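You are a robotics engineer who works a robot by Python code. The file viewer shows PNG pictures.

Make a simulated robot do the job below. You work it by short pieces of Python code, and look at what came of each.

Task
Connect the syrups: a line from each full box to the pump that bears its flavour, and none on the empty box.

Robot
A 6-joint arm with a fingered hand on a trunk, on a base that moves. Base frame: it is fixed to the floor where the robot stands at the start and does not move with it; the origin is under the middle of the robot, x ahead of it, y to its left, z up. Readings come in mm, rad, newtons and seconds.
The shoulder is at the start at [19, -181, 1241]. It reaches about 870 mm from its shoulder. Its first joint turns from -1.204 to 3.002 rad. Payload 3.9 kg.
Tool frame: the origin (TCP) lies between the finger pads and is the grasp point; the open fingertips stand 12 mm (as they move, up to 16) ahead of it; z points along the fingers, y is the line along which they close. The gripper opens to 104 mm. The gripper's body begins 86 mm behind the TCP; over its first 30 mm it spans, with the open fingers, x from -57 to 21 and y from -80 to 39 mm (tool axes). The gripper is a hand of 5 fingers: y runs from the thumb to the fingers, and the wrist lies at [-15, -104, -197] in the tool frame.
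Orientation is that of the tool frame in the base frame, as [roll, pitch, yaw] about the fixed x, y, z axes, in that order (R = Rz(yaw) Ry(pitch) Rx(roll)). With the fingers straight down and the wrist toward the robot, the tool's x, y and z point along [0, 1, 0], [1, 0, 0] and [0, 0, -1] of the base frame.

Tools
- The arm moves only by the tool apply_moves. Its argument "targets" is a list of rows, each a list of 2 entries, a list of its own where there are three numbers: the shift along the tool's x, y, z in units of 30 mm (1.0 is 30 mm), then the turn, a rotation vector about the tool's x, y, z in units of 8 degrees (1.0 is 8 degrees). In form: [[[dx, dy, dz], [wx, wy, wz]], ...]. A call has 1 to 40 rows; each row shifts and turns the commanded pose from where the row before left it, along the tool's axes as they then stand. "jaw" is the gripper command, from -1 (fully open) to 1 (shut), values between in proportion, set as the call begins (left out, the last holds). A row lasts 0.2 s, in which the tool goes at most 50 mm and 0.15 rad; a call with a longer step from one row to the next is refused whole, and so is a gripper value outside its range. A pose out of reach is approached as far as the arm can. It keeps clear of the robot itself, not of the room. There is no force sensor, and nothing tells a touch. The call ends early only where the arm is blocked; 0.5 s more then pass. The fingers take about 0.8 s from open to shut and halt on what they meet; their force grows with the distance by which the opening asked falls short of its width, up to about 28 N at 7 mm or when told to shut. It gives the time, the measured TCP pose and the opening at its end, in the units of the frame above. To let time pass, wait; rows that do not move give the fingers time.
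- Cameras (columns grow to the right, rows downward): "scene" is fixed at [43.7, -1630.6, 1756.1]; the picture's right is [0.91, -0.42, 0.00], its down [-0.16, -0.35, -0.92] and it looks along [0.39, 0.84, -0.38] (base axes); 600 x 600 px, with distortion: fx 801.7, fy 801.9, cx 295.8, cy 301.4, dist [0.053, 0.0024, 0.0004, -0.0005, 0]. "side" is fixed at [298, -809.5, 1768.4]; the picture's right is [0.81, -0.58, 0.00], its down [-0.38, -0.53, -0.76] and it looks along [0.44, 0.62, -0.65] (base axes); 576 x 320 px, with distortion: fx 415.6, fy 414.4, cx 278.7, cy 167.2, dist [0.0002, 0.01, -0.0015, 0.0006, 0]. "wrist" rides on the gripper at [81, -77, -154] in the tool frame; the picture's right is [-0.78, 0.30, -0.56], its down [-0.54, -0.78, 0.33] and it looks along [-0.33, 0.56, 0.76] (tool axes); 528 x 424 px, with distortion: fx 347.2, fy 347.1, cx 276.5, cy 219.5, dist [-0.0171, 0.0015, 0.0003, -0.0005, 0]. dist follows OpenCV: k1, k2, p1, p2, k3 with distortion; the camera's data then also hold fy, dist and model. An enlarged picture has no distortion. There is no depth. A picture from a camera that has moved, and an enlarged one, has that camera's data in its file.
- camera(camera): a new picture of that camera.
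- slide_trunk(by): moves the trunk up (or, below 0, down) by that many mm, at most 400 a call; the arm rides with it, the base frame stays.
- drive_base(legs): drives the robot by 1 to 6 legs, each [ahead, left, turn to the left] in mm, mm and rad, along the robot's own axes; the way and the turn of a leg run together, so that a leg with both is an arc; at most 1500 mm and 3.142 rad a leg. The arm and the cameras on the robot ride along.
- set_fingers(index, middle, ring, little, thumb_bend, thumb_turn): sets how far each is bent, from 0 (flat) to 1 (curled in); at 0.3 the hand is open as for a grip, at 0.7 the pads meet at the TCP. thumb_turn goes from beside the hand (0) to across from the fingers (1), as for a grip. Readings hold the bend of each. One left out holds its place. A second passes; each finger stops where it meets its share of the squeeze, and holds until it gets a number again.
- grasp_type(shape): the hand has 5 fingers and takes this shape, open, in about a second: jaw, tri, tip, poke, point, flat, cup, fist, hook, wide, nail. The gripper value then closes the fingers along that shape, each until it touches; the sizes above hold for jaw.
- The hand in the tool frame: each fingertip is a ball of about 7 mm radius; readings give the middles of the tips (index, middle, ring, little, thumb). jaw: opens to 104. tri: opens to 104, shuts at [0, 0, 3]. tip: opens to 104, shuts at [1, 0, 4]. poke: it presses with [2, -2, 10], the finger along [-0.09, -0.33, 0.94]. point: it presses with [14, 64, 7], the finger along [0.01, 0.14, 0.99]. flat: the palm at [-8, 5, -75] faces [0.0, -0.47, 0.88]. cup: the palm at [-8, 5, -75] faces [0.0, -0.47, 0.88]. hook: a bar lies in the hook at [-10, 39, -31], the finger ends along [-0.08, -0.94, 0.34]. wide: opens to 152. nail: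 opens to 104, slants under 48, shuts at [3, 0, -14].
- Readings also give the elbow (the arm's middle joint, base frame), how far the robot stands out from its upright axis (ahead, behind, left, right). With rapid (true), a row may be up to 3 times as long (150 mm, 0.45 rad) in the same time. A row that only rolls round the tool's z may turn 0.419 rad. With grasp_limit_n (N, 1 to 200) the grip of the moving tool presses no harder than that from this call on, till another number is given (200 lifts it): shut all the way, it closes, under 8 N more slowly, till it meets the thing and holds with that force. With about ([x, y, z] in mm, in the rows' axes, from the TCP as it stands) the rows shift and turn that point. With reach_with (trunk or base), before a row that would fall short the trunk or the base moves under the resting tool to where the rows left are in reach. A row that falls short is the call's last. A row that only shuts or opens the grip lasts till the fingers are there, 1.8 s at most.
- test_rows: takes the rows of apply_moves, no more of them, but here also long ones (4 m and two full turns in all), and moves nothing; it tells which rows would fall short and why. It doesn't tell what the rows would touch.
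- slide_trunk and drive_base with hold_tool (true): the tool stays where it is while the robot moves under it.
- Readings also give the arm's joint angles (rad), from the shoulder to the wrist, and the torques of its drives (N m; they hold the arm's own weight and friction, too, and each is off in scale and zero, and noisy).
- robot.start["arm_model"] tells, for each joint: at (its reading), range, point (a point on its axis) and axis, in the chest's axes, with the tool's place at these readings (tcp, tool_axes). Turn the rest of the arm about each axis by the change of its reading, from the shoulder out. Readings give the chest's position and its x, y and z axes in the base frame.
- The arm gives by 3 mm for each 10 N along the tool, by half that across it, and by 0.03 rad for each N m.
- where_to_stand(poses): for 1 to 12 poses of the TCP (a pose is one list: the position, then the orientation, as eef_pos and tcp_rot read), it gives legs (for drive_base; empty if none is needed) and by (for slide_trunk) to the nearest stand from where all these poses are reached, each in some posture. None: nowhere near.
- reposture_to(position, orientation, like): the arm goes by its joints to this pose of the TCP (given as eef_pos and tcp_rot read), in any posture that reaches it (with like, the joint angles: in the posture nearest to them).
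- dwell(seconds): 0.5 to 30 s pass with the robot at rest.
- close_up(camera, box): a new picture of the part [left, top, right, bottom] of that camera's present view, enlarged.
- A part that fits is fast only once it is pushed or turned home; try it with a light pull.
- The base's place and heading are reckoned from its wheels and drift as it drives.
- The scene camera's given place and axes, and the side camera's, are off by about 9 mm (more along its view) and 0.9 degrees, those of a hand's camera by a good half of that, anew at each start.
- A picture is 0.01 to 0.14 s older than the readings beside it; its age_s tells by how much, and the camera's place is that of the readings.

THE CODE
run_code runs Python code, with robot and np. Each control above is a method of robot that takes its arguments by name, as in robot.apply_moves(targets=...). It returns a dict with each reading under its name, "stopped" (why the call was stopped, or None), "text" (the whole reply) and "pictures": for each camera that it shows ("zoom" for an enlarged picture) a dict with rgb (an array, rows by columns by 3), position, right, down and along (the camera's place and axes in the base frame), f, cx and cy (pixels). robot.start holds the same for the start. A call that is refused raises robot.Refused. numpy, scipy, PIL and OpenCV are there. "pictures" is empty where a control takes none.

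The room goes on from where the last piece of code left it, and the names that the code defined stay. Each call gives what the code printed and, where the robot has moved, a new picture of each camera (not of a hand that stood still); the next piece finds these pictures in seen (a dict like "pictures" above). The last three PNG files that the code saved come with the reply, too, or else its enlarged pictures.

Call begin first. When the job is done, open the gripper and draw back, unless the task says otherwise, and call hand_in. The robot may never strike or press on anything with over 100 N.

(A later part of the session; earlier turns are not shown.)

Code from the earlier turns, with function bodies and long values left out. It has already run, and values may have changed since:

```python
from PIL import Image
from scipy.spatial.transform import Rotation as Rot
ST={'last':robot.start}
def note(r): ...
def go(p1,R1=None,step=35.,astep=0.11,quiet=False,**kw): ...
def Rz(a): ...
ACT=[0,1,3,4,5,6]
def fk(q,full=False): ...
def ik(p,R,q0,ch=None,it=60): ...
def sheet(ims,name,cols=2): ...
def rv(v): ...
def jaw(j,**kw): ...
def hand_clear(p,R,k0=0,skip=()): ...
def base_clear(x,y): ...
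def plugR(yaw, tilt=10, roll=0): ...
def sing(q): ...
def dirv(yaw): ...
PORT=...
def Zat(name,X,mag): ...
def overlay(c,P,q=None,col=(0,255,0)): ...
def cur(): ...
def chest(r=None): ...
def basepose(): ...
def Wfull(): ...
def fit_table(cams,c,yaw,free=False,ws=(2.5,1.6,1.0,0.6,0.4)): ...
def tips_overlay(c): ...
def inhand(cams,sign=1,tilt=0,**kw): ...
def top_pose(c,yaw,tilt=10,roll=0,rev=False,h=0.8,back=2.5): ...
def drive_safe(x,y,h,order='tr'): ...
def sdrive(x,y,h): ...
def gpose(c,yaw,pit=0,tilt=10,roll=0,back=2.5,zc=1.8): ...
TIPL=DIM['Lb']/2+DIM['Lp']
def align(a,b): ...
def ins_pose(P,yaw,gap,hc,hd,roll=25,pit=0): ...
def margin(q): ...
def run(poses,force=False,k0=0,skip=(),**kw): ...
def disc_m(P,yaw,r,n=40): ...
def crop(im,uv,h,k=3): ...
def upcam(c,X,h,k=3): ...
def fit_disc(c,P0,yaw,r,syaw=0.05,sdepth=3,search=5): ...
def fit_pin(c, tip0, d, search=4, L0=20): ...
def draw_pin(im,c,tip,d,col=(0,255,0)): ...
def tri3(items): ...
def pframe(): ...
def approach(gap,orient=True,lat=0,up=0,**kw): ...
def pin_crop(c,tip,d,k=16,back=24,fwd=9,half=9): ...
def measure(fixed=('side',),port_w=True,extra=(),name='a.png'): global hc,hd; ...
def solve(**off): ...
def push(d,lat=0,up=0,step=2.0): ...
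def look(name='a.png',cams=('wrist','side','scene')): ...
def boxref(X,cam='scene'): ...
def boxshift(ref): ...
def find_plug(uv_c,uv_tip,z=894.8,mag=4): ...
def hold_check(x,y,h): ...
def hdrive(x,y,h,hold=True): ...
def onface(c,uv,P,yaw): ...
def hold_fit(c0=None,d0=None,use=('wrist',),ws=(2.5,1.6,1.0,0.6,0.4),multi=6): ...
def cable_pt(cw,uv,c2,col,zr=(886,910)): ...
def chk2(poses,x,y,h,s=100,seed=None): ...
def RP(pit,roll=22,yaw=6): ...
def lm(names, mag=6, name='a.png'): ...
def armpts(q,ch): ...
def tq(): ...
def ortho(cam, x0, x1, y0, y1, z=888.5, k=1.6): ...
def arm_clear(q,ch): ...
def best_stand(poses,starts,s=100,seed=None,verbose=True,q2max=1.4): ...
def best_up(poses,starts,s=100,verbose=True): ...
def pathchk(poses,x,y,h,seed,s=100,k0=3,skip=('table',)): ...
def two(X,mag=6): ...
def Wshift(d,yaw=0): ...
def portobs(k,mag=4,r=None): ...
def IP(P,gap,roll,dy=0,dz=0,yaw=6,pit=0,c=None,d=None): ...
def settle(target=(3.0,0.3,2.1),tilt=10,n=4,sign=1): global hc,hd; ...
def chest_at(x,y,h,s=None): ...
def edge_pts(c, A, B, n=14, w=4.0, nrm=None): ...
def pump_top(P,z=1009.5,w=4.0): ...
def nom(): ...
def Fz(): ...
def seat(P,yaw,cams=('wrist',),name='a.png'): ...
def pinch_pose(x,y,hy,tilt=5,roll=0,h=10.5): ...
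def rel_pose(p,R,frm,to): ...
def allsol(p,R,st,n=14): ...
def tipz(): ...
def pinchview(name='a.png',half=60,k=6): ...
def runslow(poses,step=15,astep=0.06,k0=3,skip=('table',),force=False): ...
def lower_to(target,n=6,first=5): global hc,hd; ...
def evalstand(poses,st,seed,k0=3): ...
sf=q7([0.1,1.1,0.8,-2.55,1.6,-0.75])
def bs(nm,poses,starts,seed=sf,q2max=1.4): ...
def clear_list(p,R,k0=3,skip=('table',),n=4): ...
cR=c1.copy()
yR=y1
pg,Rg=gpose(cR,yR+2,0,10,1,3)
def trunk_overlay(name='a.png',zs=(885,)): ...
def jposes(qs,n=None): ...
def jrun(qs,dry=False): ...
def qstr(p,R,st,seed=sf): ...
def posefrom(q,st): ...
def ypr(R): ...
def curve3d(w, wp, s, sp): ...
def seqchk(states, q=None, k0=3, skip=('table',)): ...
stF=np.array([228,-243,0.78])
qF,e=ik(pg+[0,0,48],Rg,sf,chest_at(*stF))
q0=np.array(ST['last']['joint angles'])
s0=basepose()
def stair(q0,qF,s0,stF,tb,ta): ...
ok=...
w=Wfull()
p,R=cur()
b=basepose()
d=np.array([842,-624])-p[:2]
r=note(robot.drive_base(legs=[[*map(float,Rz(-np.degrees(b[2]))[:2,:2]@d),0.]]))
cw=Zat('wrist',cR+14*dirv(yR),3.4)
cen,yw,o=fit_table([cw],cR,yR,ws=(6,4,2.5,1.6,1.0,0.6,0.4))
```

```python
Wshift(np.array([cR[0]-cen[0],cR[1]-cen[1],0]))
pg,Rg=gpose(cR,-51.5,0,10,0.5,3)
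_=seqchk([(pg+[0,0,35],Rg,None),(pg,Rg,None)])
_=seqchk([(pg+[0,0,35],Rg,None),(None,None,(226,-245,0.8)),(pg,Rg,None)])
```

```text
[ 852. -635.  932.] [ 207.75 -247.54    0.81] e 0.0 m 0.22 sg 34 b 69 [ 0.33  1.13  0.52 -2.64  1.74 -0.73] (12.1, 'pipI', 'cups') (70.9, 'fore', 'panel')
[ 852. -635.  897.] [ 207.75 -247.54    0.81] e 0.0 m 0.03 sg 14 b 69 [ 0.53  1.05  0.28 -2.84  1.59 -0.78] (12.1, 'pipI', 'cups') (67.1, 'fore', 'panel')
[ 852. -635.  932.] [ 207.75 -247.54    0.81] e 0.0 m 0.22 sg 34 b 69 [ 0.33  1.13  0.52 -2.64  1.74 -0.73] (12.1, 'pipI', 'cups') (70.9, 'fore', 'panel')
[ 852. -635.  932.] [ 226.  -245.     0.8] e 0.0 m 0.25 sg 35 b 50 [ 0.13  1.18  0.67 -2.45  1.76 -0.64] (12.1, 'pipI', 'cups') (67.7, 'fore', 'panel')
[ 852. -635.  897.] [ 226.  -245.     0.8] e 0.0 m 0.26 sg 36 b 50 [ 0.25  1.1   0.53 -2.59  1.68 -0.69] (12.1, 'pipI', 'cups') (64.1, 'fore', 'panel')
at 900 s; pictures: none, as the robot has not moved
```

```python
p,R=cur();b=basepose();d=np.array([227,-244])-b[:2]
r=note(robot.drive_base(legs=[[*map(float,Rz(-np.degrees(b[2]))[:2,:2]@d),0.]],hold_tool=True));print(r['stopped'],cur()[0]-p,basepose())
cw=Zat('wrist',cR+14*dirv(yR),3.4);cen,yw,o=fit_table([cw],cR,yR,ws=(6,4,2.5,1.6,1.0,0.6,0.4))
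Wshift(np.array([cR[0]-cen[0],cR[1]-cen[1],0]))
ok=runslow([(pg+[0,0,38],Rg),(pg+[0,0,16],Rg)],8,0.05)
p,R=cur();hc,hd,o=hold_fit(R.T@(cR-p),R.T@dirv(yR));print(p+R@hc,tipz())
sheet(o+[Zat('scene',cur()[0]+[40,60,100],3.5)['rgb'],Zat('side',cur()[0]+[50,130,170],5)['rgb']],'b.png',3)
```

```text
None [-5.045 -1.858  1.3  ] [ 227.165 -241.429    0.803]
centre [ 851.9 -638.8  895. ] yaw -52.4 pitch 0.2 dims [10.3 29.5  3.1 29.7] inl [1.0]
at [ 852.9 -634.6  912. ] err [ 1.3  0.3 -0.6] w 37.7 [0.126, 1.154, 0.0, 0.648, -2.461, 1.719, -0.639] None
  in tool: centre [ 0.4 -0.1 16.1] tilt 9.9 side 1.3 tip [44.2  0.8 23.7] inl [0.96]
[ 855.009 -636.86   896.182] [[ 836.7 -657.4   17.9]
 [ 827.6 -644.3   13.8]
 [ 874.  -618.5   18.1]]
at 903 s; pictures: scene, wrist, side, b.png
```

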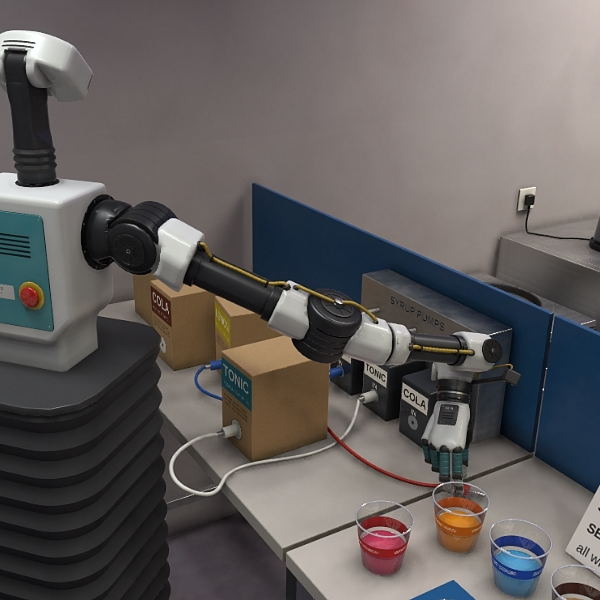

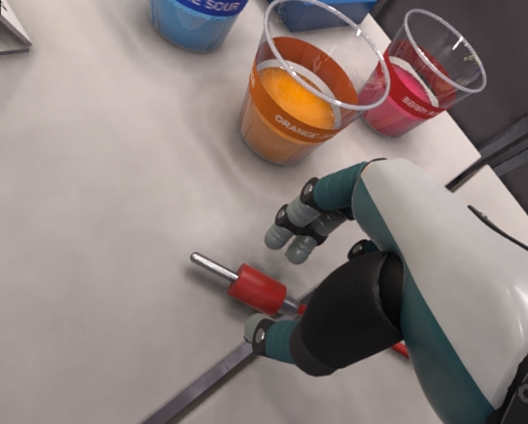

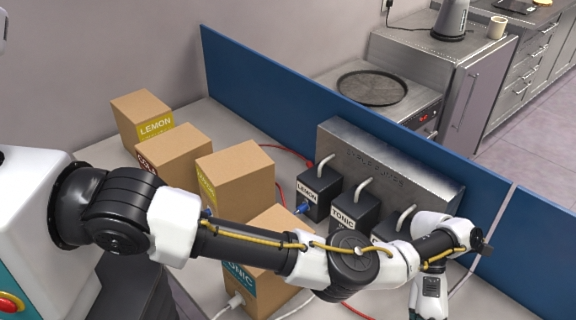

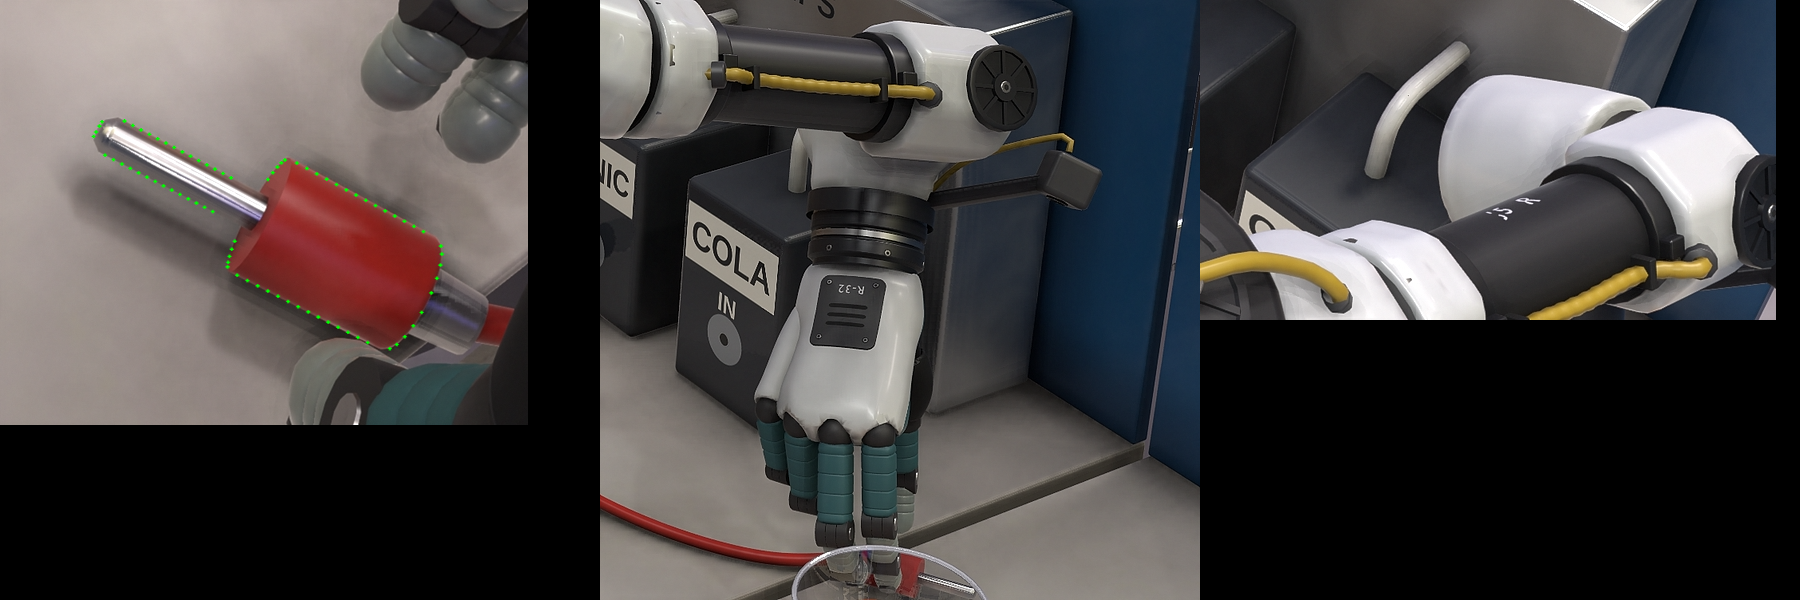

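```python
tau0=np.array(ST['last']['joint torques'])
o=lower_to((2.8,0.3,0.0),n=7)
sheet(o,'b.png',1)
```

```text
in tool: centre [2.7 0.8 4. ] tilt 9.6 side 1.2 tip [46.5  1.7 11.4] inl [0.97]
   tau-tau0 [ 0.08 -0.64 -0.1   0.53 -0.02  0.06  0.04] [7.2, 26.9, 3.6] [-9.2, 25.8, 5.0] [0.2, -26.5, 2.6]
   tipz [4.2 0.1 4.3]
  in tool: centre [2.4 0.1 2.4] tilt 9.4 side 1.1 tip [46.2  1.   9.6] inl [1.0]
   tau-tau0 [ 1.07 -0.67 -0.2  -0.06 -0.15 -0.08 -0.02] [7.2, 26.9, 3.6] [-9.2, 25.8, 5.0] [0.2, -26.5, 2.6]
   tipz [ 3.2 -0.9  3.3]
  in tool: centre [1.4 0.  1.4] tilt 9.2 side 0.9 tip [45.3  0.8  8.5] inl [1.0]
   tau-tau0 [ 0.91 -1.04 -0.13  0.2  -0.11 -0.13 -0.05] [7.2, 26.9, 3.6] [-9.1, 26.4, 3.2] [0.2, -26.5, 2.6]
   tipz [ 2.1 -0.3  2.2]
fingertip touched
at 905 s; pictures: scene, wrist, side, b.png
```

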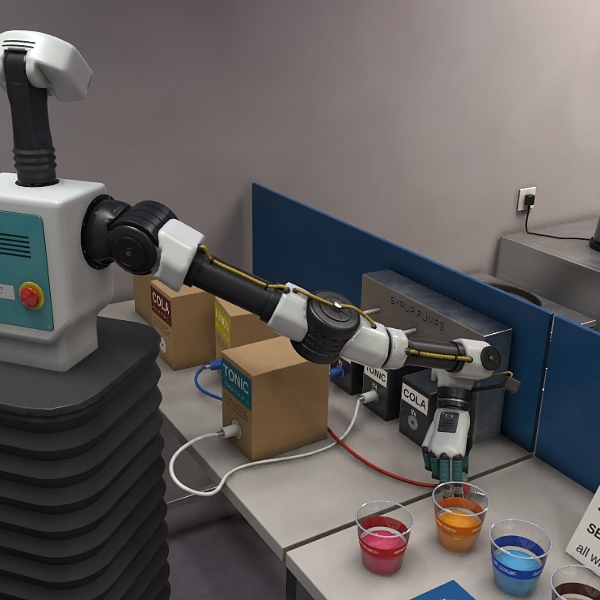

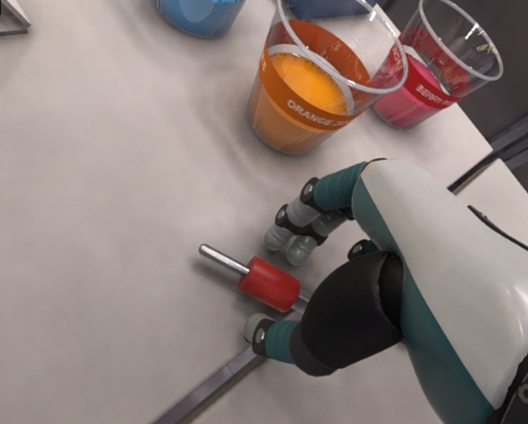

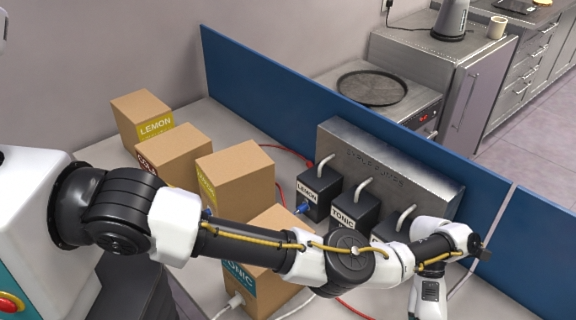

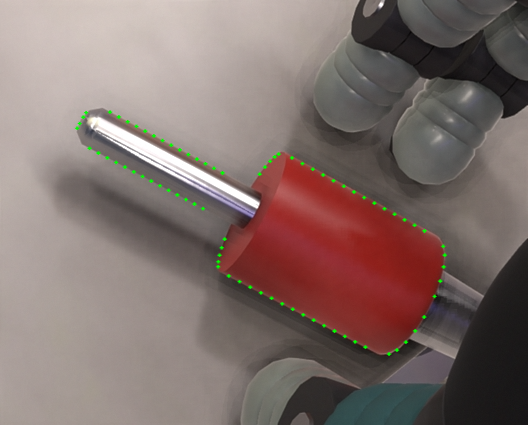

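```python
p,R=cur();go(p+R@[-1.5,0,0]+[0,0,-0.6],R,step=1.5,quiet=True)
hc,hd,o=hold_fit(hc,hd,multi=4);tq();print(tipz()[:,2])
jaw(1.0,grasp_limit_n=18)
hc,hd,o1=hold_fit(hc,hd,multi=4)
p,R=cur();go(p+[0,1,10],R,step=2.5,quiet=True);tq();print(ST['last']['grip_width'])
hc,hd,o2=hold_fit(hc,hd,multi=4)
sheet(o+o1+o2,'a.png',3)
```

```text
in tool: centre [ 2.9 -0.1  1.8] tilt 9.5 side 1.1 tip [46.7  0.7  9.1] inl [1.0]
   tau-tau0 [ 0.01 -2.41  0.06  0.    0.26 -0.09 -0.03] [7.2, 26.9, 3.6] [-8.7, 26.3, 4.1] [0.2, -26.5, 2.6]
[3.7 0.5 3.8]
jaw 1.0 w 15.8 [0.64, 0.65, 0.96, 0.98, 0.64, 1.0] [[9.1, 14.7, 4.6], [-9.4, 15.2, 3.2], [-25.1, -7.4, -56.7], [-36.4, -8.1, -64.1], [-0.1, -15.4, 3.3]]
  in tool: centre [3.5 1.3 1.7] tilt 9.4 side -0.7 tip [47.3  0.7  8.9] inl [0.9]
   tau-tau0 [ 0.    0.11  0.2   0.18 -0.02  0.06  0.03] [8.8, 13.6, 3.9] [-8.0, 14.6, 3.0] [0.5, -14.9, 3.5]
14.4
  in tool: centre [3.7 1.5 1.9] tilt 9.3 side -1.4 tip [47.6  0.3  9.1] inl [0.89]
at 909 s; pictures: scene, wrist, side, a.png
```

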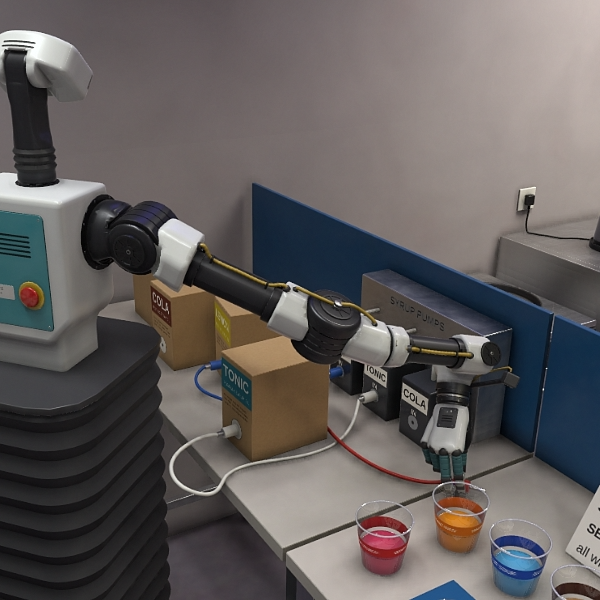

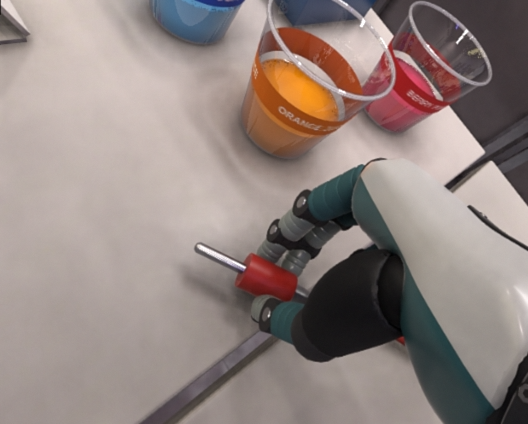

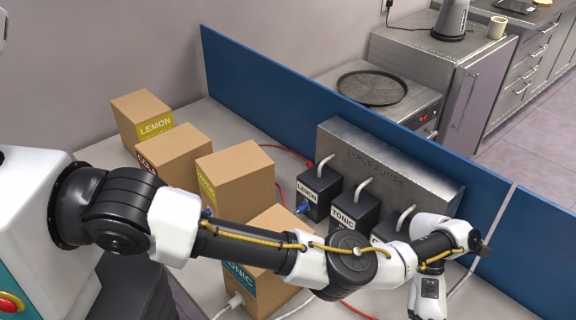

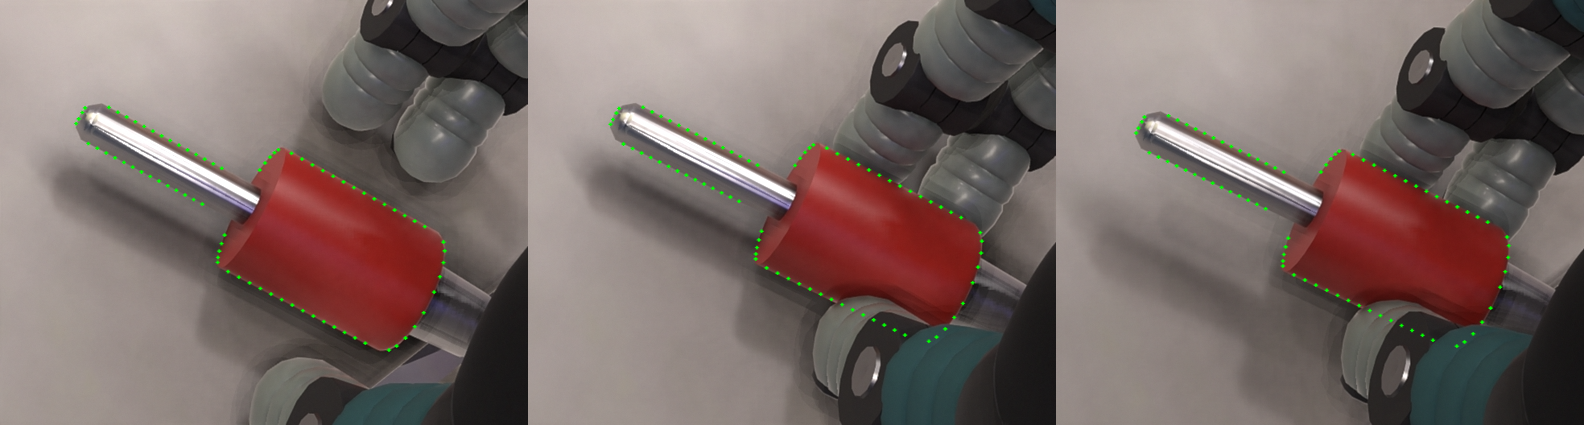

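```python
hc_,hd_=hc.copy(),hd.copy()
LOOP=np.array([[480,-340],[430,-360],[400,-395],[378,-440],[375,-480],[405,-500]])
_bc0=base_clear
def base_clear(x,y): return min(_bc0(x,y),np.hypot(*(LOOP-[x,y]).T).min()-178+15)
pCp=PORT['pC'][0]
for roll in (15,25):
    poses=[IP(pCp,45,roll,dy=-30),IP(pCp,20,roll),IP(pCp,-31,roll)]
    for st in [(227,-243,0.8),(227,-243,0.7),(227,-243,0.6),(200,-290,0.75),(170,-330,0.85),(150,-400,0.95)]:
        print(roll,st,evalstand(poses,st,ST['last']['joint angles']))
```

```text
15 (227, -243, 0.8) (np.float64(83.6), np.float64(0.09), 4, (42.6, 'fore', 'tonic'), 50)
15 (227, -243, 0.7) (np.float64(9.4), np.float64(0.03), 27, (71.4, 'fore', 'pCpipe'), 50)
15 (227, -243, 0.6) (np.float64(0.0), np.float64(0.2), 63, (87.3, 'fore', 'pCpipe'), 50)
15 (200, -290, 0.75) (np.float64(0.0), np.float64(0.31), 45, (82.9, 'fore', 'pCpipe'), 63)
15 (170, -330, 0.85) (np.float64(0.0), np.float64(0.33), 43, (82.2, 'fore', 'pCpipe'), 72)
15 (150, -400, 0.95) (np.float64(0.0), np.float64(0.26), 57, (81.1, 'fore', 'pCpipe'), 68)
25 (227, -243, 0.8) (np.float64(136.0), np.float64(0.39), 2, (40.0, 'fore', 'tonic'), 50)
25 (227, -243, 0.7) (np.float64(51.1), np.float64(0.11), 13, (80.3, 'fore', 'pCpipe'), 50)
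25 (227, -243, 0.6) (np.float64(0.0), np.float64(0.46), 40, (89.6, 'fore', 'pCpipe'), 50)
25 (200, -290, 0.75) (np.float64(15.5), np.float64(0.55), 17, (84.9, 'fore', 'pCpipe'), 63)
25 (170, -330, 0.85) (np.float64(17.4), np.float64(0.0), 8, (83.7, 'fore', 'pCpipe'), 72)
25 (150, -400, 0.95) (np.float64(0.0), np.float64(0.52), 17, (82.4, 'fore', 'pCpipe'), 68)
at 909 s; pictures: none, as the robot has not moved
```

```python
seq=[((840,-600,922),plugR(-44,10,2),None),(None,None,(225,-243,0.74)),((805,-555,926),plugR(-30,10,6),None),(None,None,(222,-243,0.64)),((785,-510,930),plugR(-10,10,13),None),(*IP(pCp,40,20,dz=3),None),(*IP(pCp,-31,20),None)]
_=seqchk(seq)
```

```text
[ 840. -600.  922.] [ 229.09 -240.12    0.8 ] e 0.0 m 0.29 sg 42 b 47 [-0.12  1.24  0.93 -2.24  1.7  -0.53] (16.0, 'wrist', 'pCpipe') (55.5, 'fore', 'panel')
[ 840. -600.  922.] [ 225.   -243.      0.74] e 0.0 m 0.21 sg 50 b 47 [ 0.11  1.12  0.91 -2.49  1.79 -0.61] (17.1, 'wrist', 'pCpipe') (56.6, 'fore', 'panel')
[ 805. -555.  926.] [ 225.   -243.      0.74] e 0.0 m 0.23 sg 48 b 51 [-0.28  1.3   1.31 -2.16  1.62 -0.45] (19.7, 'wrist', 'pCpipe') (64.3, 'fore', 'panel')
[ 805. -555.  926.] [ 222.   -243.      0.64] e 0.0 m 0.19 sg 52 b 52 [ 0.04  1.08  1.29 -2.51  1.82 -0.63] (49.5, 'thumb', 'pC') (80.5, 'fore', 'pCpipe')
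[ 785. -510.  930.] [ 222.   -243.      0.64] e 0.0 m 0.21 sg 58 b 54 [-0.22  1.25  1.55 -2.29  1.56 -0.66] (46.1, 'wrist', 'tonic') (92.1, 'fore', 'pCpipe')
[ 782. -459.  932.] [ 222.   -243.      0.64] e 0.0 m 0.47 sg 56 b 54 [-0.24  1.26  1.61 -2.21  1.42 -0.84] (41.1, 'wrist', 'tonic') (109.3, 'fore', 'tonic')
[ 853. -451.  929.] [ 222.   -243.      0.64] e 0.0 m 0.41 sg 61 b 54 [ 0.12  1.02  1.34 -2.46  1.56 -1.13] (0.5, 'pipI', 'pC') (85.8, 'fore', 'pCpipe')
at 909 s; pictures: none, as the robot has not moved
```

```python
def hturn(h,x=None,y=None):
    p,R=cur();b=basepose();x=b[0] if x is None else x;y=b[1] if y is None else y
    ok=hdrive(x,y,h)
    if ok:
        Wshift(np.r_[(p-cur()[0])[:2],0],-np.degrees(Rot.from_matrix(cur()[1]@R.T).as_rotvec())[2])
    return ok
ok=runslow([seq[0][:2]],8,0.05) and hturn(0.74) and runslow([seq[2][:2]],8,0.05) and hturn(0.64)
hc,hd,o=hold_fit(hc,hd,multi=4);sheet(o,'a.png',1);print(basepose(),cur()[0])
```

```text
at [ 839.  -599.8  921.9] err [-1.   0.2 -0.1] w 13.9 [-0.162, 1.255, 0.0, 0.969, -2.203, 1.693, -0.49] None
hold check err 0.0 marg 0.22 sing 49 base 47 (56.7, 'fore', 'panel') [ 0.07  1.14  0.94 -2.45  1.79 -0.58]
  base [ 230.83 -247.67    0.74] tool [ 839.3 -599.9  921.5] None
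at [ 806.  -554.8  927.5] err [1.  0.2 1.5] w 14.4 [-0.332, 1.335, 0.0, 1.337, -2.122, 1.602, -0.415] None
hold check err 0.0 marg 0.19 sing 47 base 47 (78.6, 'fore', 'pCpipe') [ 0.01  1.09  1.31 -2.48  1.82 -0.6 ]
  base [ 231.49 -246.84    0.64] tool [ 806.1 -554.8  925.8] None
  in tool: centre [3.9 1.6 1.8] tilt 8.8 side -1.6 tip [47.8  0.3  8.6] inl [0.9]
[ 232.428 -244.926    0.635] [ 805.964 -554.792  925.77 ]
at 916 s; pictures: scene, wrist, side, a.png
```

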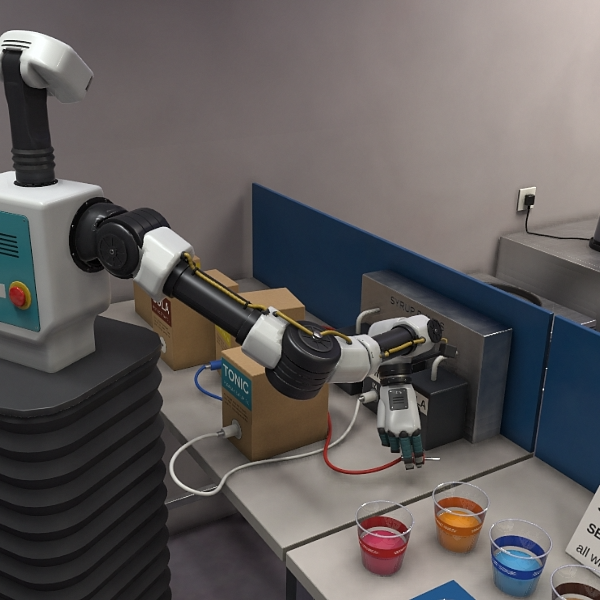

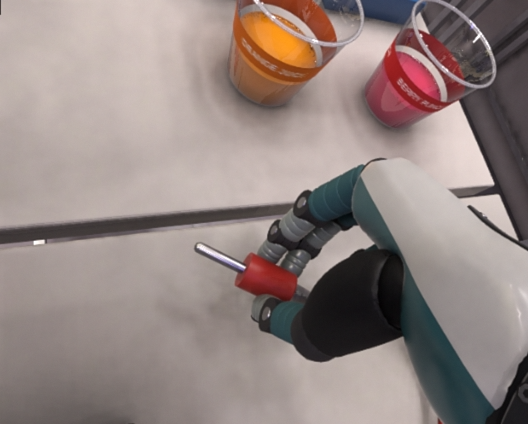

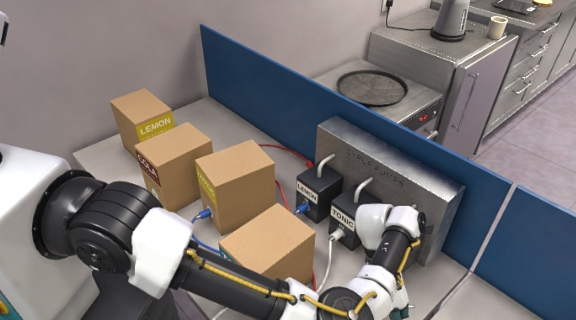

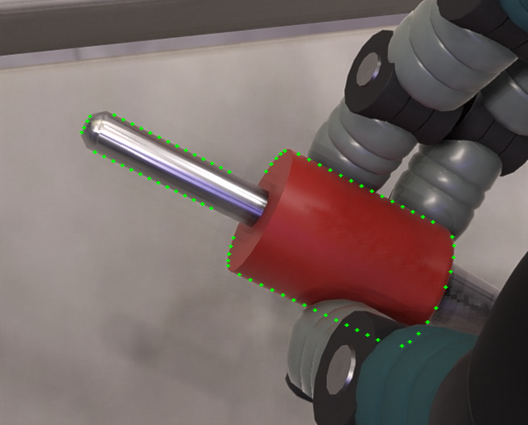

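```python
hc_,hd_=hc.copy(),hd.copy()
ok=runslow([seq[4][:2],IP(pCp,40,18,dz=3)],8,0.05)
hc,hd,o=hold_fit(hc,hd,multi=4)
L=lm(['pC'],5)
p,R=cur();sheet([tips_overlay(c) for c in two(p+[30,0,0],6)]+o,'b.png',3)
```

```text
at [ 780.7 -459.8  932.7] err [-1.1 -1.1  1. ] w 13.9 [-0.246, 1.258, 0.0, 1.66, -2.243, 1.47, -0.798] None
  in tool: centre [4.  1.6 2.1] tilt 8.3 side -2.0 tip [48.   0.1  8.6] inl [0.75]
pC [265.1 212.3] px/mm 8.7
at 920 s; pictures: scene, wrist, side, a.png, b.png
```

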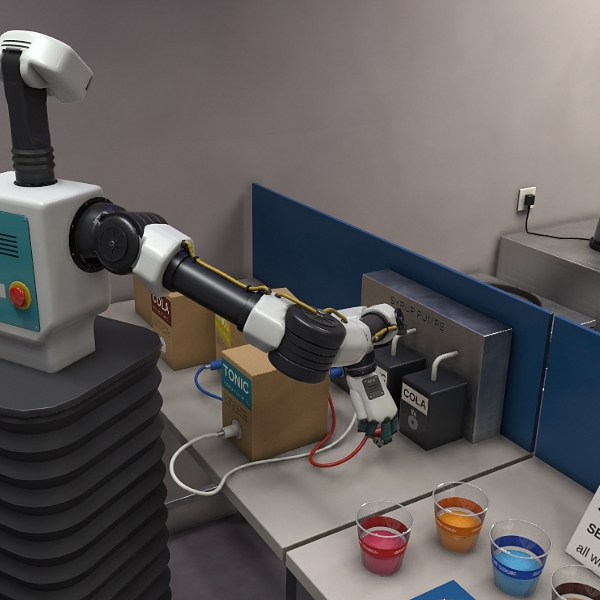

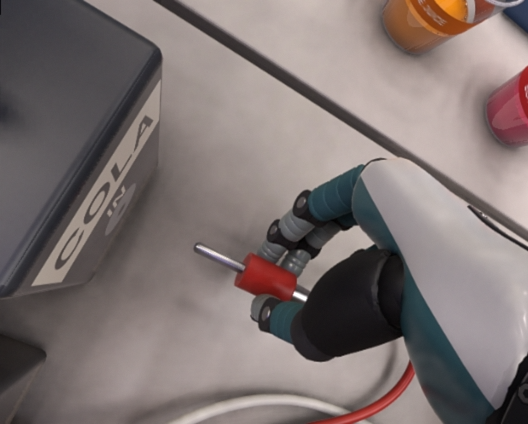

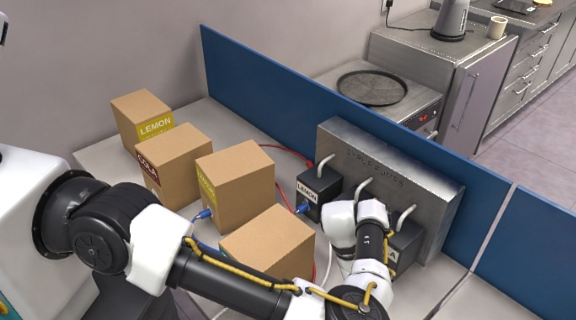

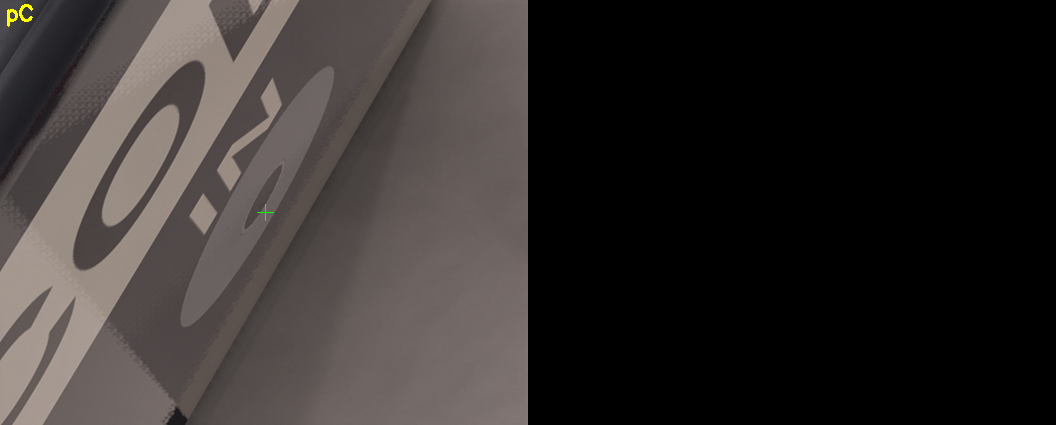

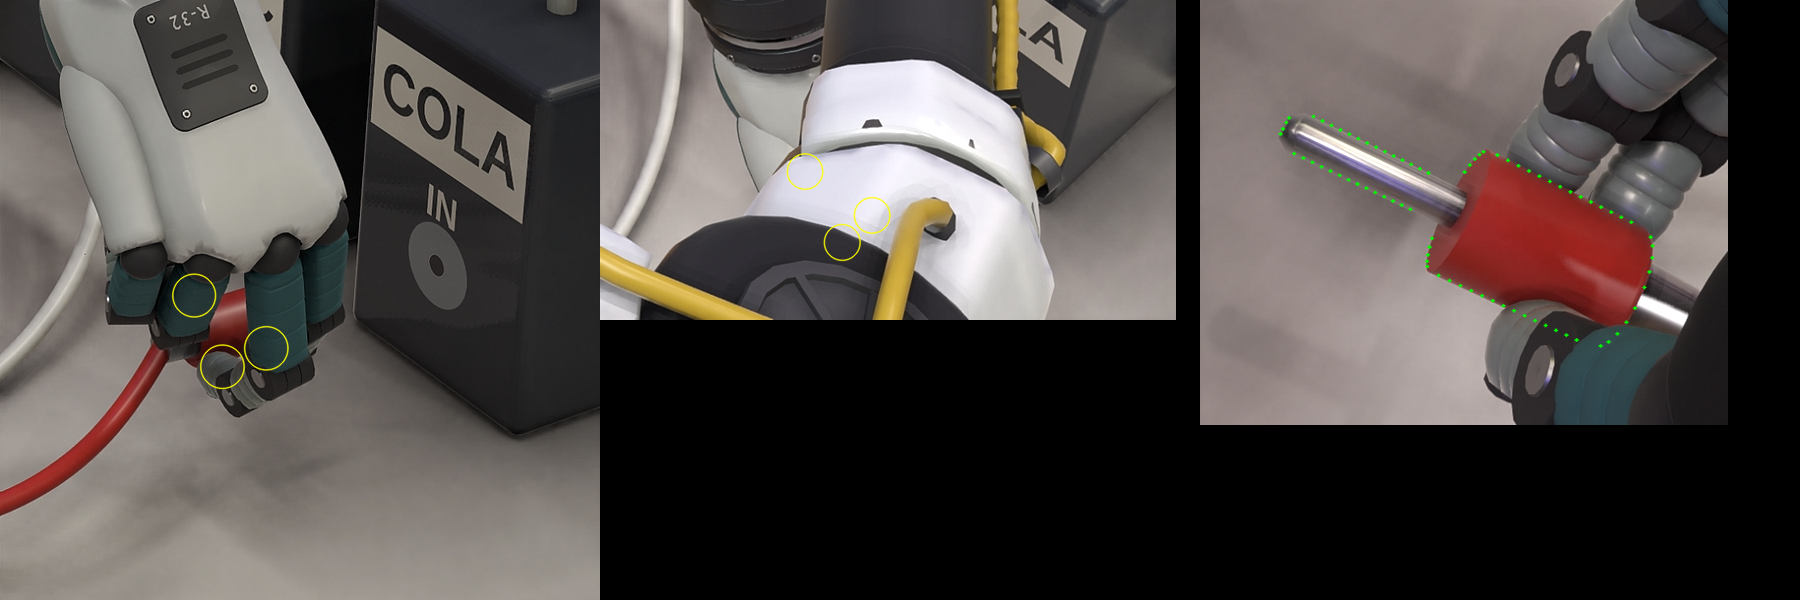

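```python
G=dict(P=pCp.copy(),yaw=6,r=15.05,tipoff=np.array([-0.2,0.2,0.]))
cw=Zat('wrist',G['P'],4.5);Pw,yw,fr=fit_disc(cw,G['P'],6,G['r'],syaw=2,sdepth=1.5)
cs=Zat('scene',G['P'],6);Ps,_,fr2=fit_disc(cs,G['P'],6,G['r'],sdepth=0.1,search=3)
P,e=tri3([(cw,Pw),(cs,Ps)]);print(Pw,yw,fr,Ps,fr2,P,e);G['P']=P
ims=[overlay(cw,disc_m(Pw,yw,G['r'])[0]),overlay(upcam(cs,P,70,3),disc_m(Ps,6,G['r'])[0],col=(255,255,0))];sheet(ims,'c.png',2)
hc_,hd_=hc.copy(),hd.copy()
tipT=G['P']-20*dirv(6)
ok=runslow([ins_pose(tipT,-12,0,hc_,hd_,18)],6,0.05)
measure(fixed=('scene',),port_w=False)
```

```text
[ 870.971 -451.61   929.884] 6.294525451670781 0.9 [ 869.859 -450.647  926.865] 1.0 [ 870.523 -451.37   927.224] [0.981 0.981]
at [ 803.6 -441.5  928. ] err [ 0.3  0.6 -1.3] w 13.9 [0.024, 1.021, 0.0, 1.536, -2.428, 1.751, -0.682] None
  in tool: centre [4.2 1.5 1.9] tilt 9.5 side -2.1 tip [48.  -0.1  9.2] inl [0.82]
   scene port [ 869.78 -450.77  926.98] 1.0
at 922 s; pictures: scene, wrist, side, c.png, a.png, b.png
```

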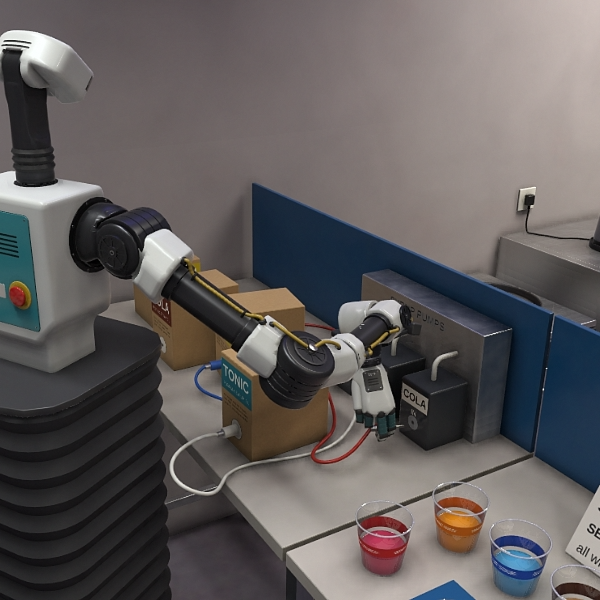

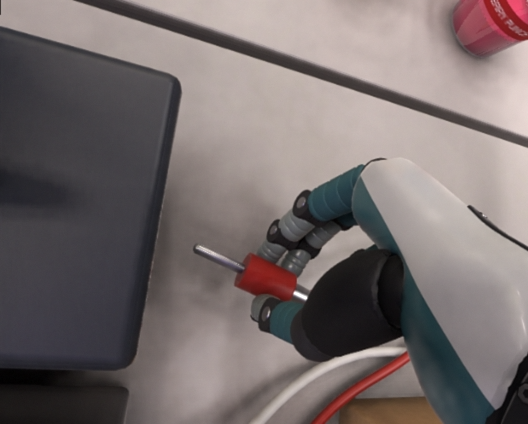

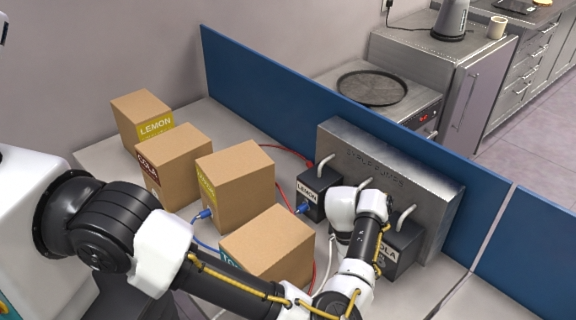

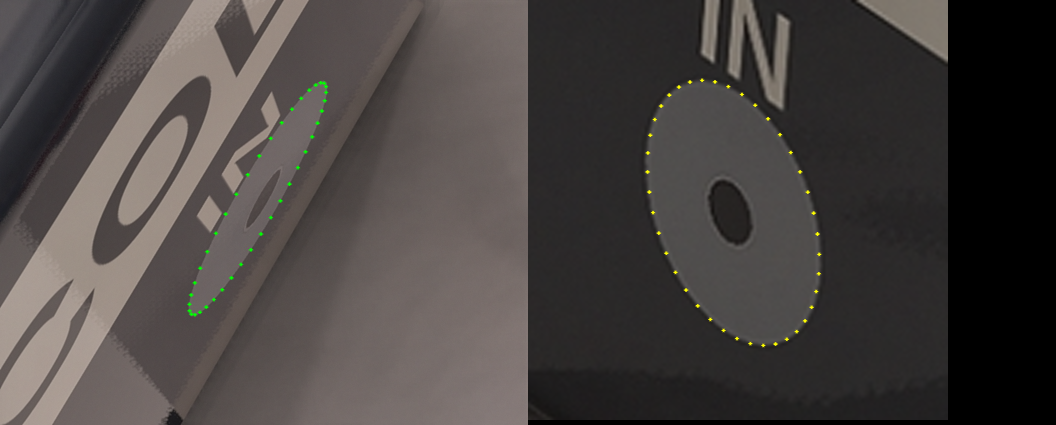

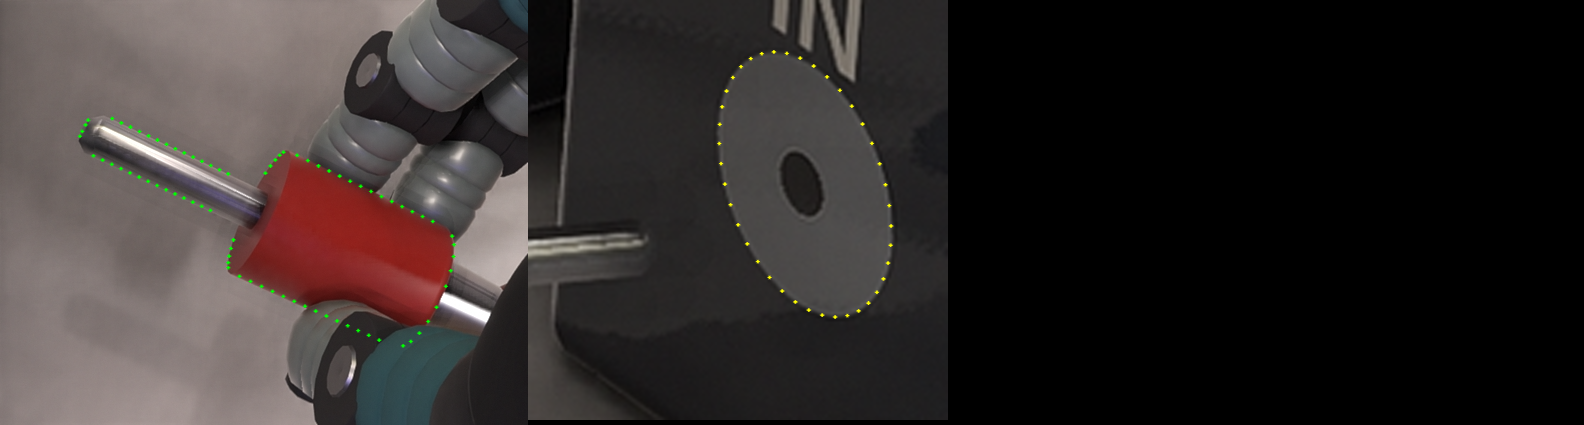

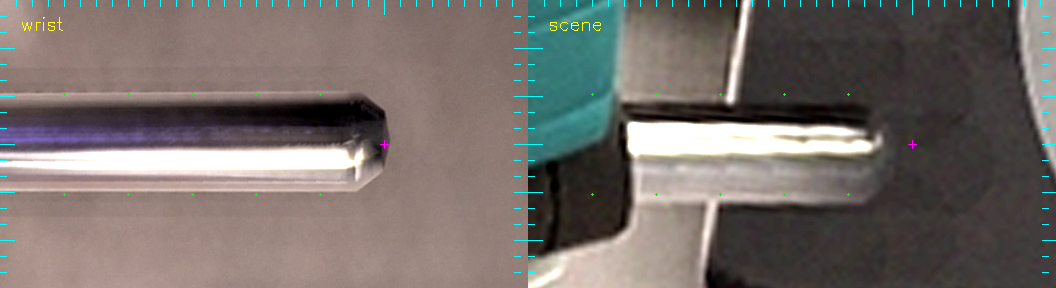

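```python
solve(scene=(-1.3,0.6),wrist=(0.2,-0.1))
p,R=cur();G['tt']=hc+TIPL*hd+R.T@G['tipoff'];print(G['tt'])
Rn=ins_pose(G['P'],6,0,hc,hd,18)[1]
ok=runslow([(G['P']-14*dirv(6)-Rn@G['tt'],Rn)],6,0.05)
print('nom',nom())
hc,hd,o=hold_fit(hc,hd);sheet(o,'b.png',1)
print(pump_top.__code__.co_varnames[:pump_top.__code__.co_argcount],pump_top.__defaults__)
out=pump_top(G['P'],w=2.5);print(type(out),out if not isinstance(out,np.ndarray) or out.size<10 else out.shape)
```

```text
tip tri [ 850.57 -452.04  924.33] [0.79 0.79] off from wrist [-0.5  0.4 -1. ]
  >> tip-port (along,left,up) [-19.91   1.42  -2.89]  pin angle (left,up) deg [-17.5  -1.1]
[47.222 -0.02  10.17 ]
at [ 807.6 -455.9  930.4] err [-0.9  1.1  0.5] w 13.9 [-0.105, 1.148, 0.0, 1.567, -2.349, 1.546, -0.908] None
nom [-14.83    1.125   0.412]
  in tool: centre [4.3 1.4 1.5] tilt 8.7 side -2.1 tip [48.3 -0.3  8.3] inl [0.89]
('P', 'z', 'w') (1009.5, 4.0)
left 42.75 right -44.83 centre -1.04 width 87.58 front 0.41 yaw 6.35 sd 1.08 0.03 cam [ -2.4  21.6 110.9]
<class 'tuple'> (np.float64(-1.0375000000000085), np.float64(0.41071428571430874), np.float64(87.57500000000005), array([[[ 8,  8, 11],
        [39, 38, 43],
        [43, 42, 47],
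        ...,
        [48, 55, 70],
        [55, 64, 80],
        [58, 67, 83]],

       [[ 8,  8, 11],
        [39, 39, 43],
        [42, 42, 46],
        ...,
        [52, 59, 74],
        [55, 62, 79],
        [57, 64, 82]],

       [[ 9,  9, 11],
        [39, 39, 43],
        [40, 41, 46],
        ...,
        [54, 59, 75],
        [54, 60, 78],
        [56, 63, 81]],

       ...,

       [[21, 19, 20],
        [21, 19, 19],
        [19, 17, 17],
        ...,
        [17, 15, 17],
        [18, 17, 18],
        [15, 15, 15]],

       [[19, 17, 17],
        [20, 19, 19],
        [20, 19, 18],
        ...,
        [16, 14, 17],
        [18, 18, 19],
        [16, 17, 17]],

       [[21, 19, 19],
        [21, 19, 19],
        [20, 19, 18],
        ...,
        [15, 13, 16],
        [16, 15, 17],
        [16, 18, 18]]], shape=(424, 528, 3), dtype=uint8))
at 923 s; pictures: scene, wrist, side, b.png
```

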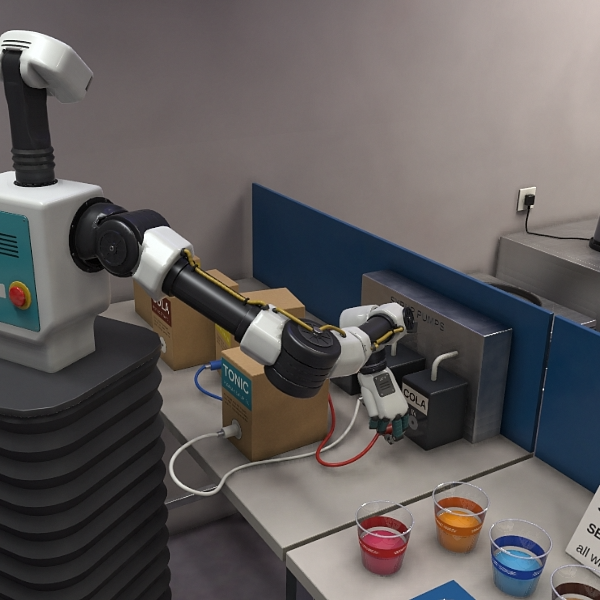

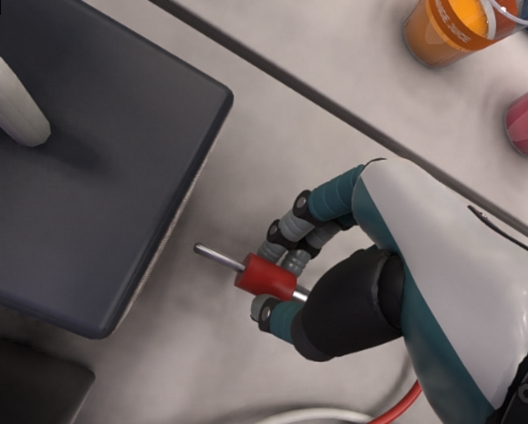

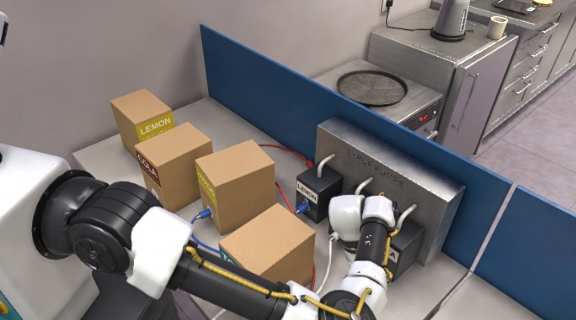

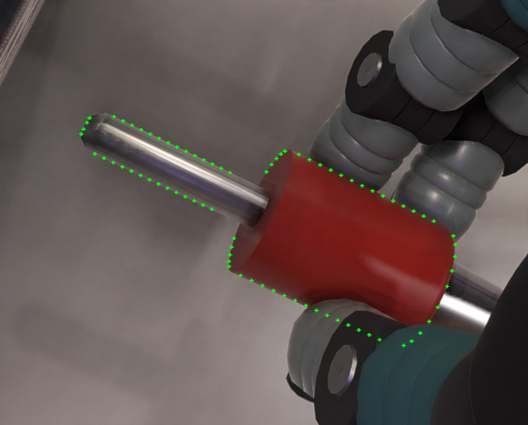

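```python
def Jax():
    q=np.array(ST['last']['joint angles']);cp,cRm=chest();p,R,pts,axs=fk(q,True);d=cRm.T@dirv(G['yaw'])
    return np.cross(axs,p-pts)@d/1000
def Fz():
    j=Jax();t=(np.array(ST['last']['joint torques'])-tau0)[ACT];w=1/np.array([1.0,1.0,0.45,0.14,0.16,0.07])**2
    return float((j*w*t).sum()/(j*w*j).sum())
print(Jax())
G['P']=G['P']-0.5*dirv(96)
e=nom();push(8.5,lat=-e[1],up=-e[2],step=3)
hc,hd,o=hold_fit(hc,hd);p,R=cur();print('wrist tip',pframe()@(p+R@(hc+TIPL*hd)-G['P']))
out=pump_top(G['P'],w=2.5)
sheet([out[3],upcam(Zat('scene',G['P'],6),G['P']-8*dirv(6),70,3)['rgb']]+o,'b.png',3)
```

```text
[ 0.361  0.224 -0.036 -0.118 -0.185  0.033]
push 8.5 moved [ 9.53 -2.62  0.  ] rot [0.06 0.06 0.01] w 14.0 None dtau [ 1.15 -0.51 -0.11  0.06 -0.18 -0.04  0.04]
   nominal tip-port [-5.3  -0.98  0.37]
  in tool: centre [4.3 1.2 1.6] tilt 7.6 side -3.2 tip [48.3 -1.3  7.5] inl [0.89]
wrist tip [-4.614 -0.657  3.45 ]
left 45.02 right -45.30 centre -0.14 width 90.33 front 1.79 yaw 6.25 sd 1.02 0.02 cam [  7.3  19.3 110.9]
at 924 s; pictures: scene, wrist, side, b.png
```

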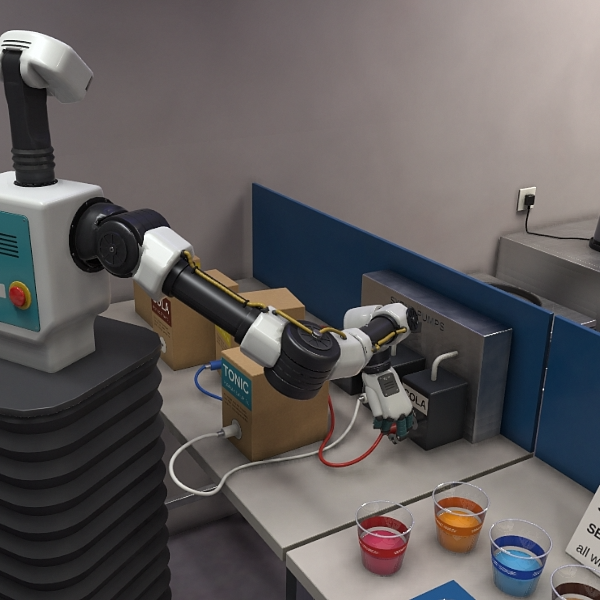

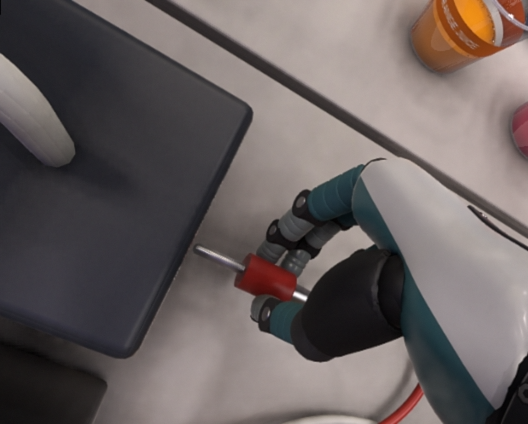

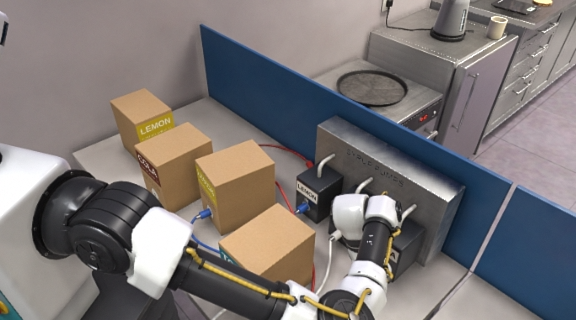

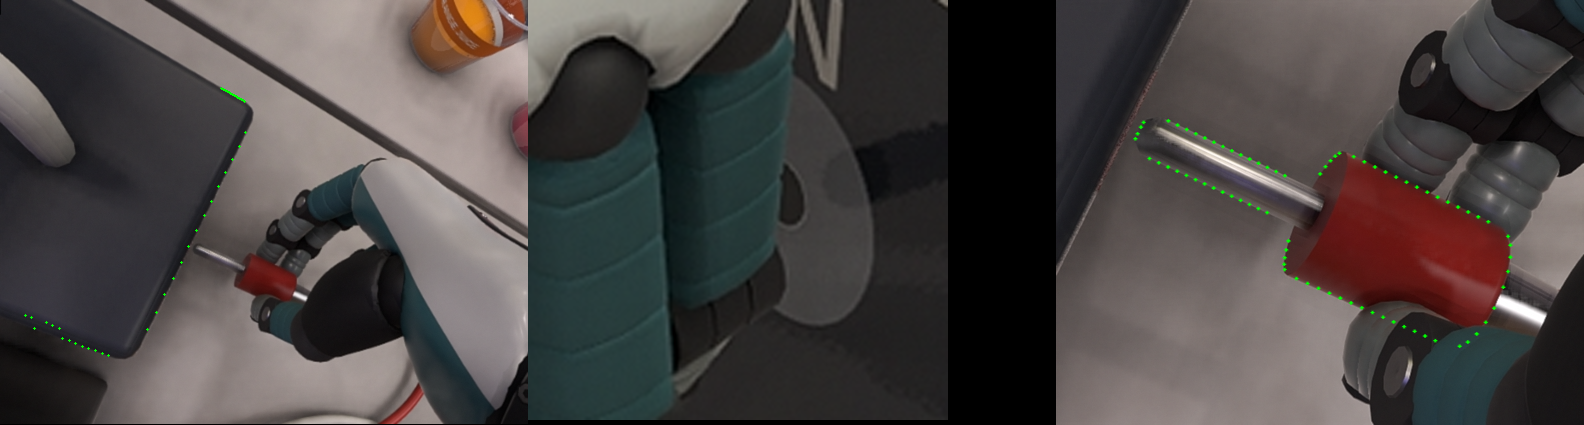

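```python
tau0=np.array(ST['last']['joint torques'])
push(4,lat=0.2,up=-0.3,step=2);tq();print('F',Fz())
for d in (4,4):
    e=nom();push(d,lat=0.4*(-0.8-e[1]),up=-0.4*e[2],step=2);tq();print('F',Fz())
    if Fz()>6:break
look(cams=('wrist','scene'))
```

```text
push 4 moved [ 2.99  1.08 -0.6 ] rot [-0.17 -0.12 -0.08] w 13.8 None dtau [-0.01  0.77 -0.11  0.02  0.1   0.18 -0.04]
   nominal tip-port [-2.31  0.02 -0.15]
   tau-tau0 [-0.01  0.77 -0.11  0.02  0.1   0.18 -0.04] [9.5, 14.3, 3.4] [-8.0, 14.6, 3.0] [-0.3, -16.1, 2.9]
F -0.8236215256559778
push 4 moved [ 3.87 -0.59  1.9 ] rot [0.   0.   0.11] w 13.5 None dtau [ 0.26 -0.6   0.05  0.08 -0.2  -0.17  0.08]
   nominal tip-port [ 1.56 -0.48  1.75]
   tau-tau0 [ 0.25  0.17 -0.06  0.1  -0.1   0.01  0.04] [10.5, 12.6, 4.3] [-7.8, 14.6, 3.0] [1.5, -16.9, 3.4]
F 0.35634476697606954
push 4 moved [ 3.91  0.01 -2.9 ] rot [ 0.17  0.   -0.09] w 13.5 None dtau [-0.19  0.16  0.03 -0.46 -0.11  0.16  0.02]
   nominal tip-port [ 5.47 -0.54 -1.14]
   tau-tau0 [ 0.06  0.33 -0.03 -0.36 -0.21  0.17  0.06] [10.5, 12.6, 4.3] [-7.8, 14.6, 3.0] [0.2, -16.5, 2.9]
F 0.14093082477590824
at 927 s; pictures: scene, wrist, side, a.png
```

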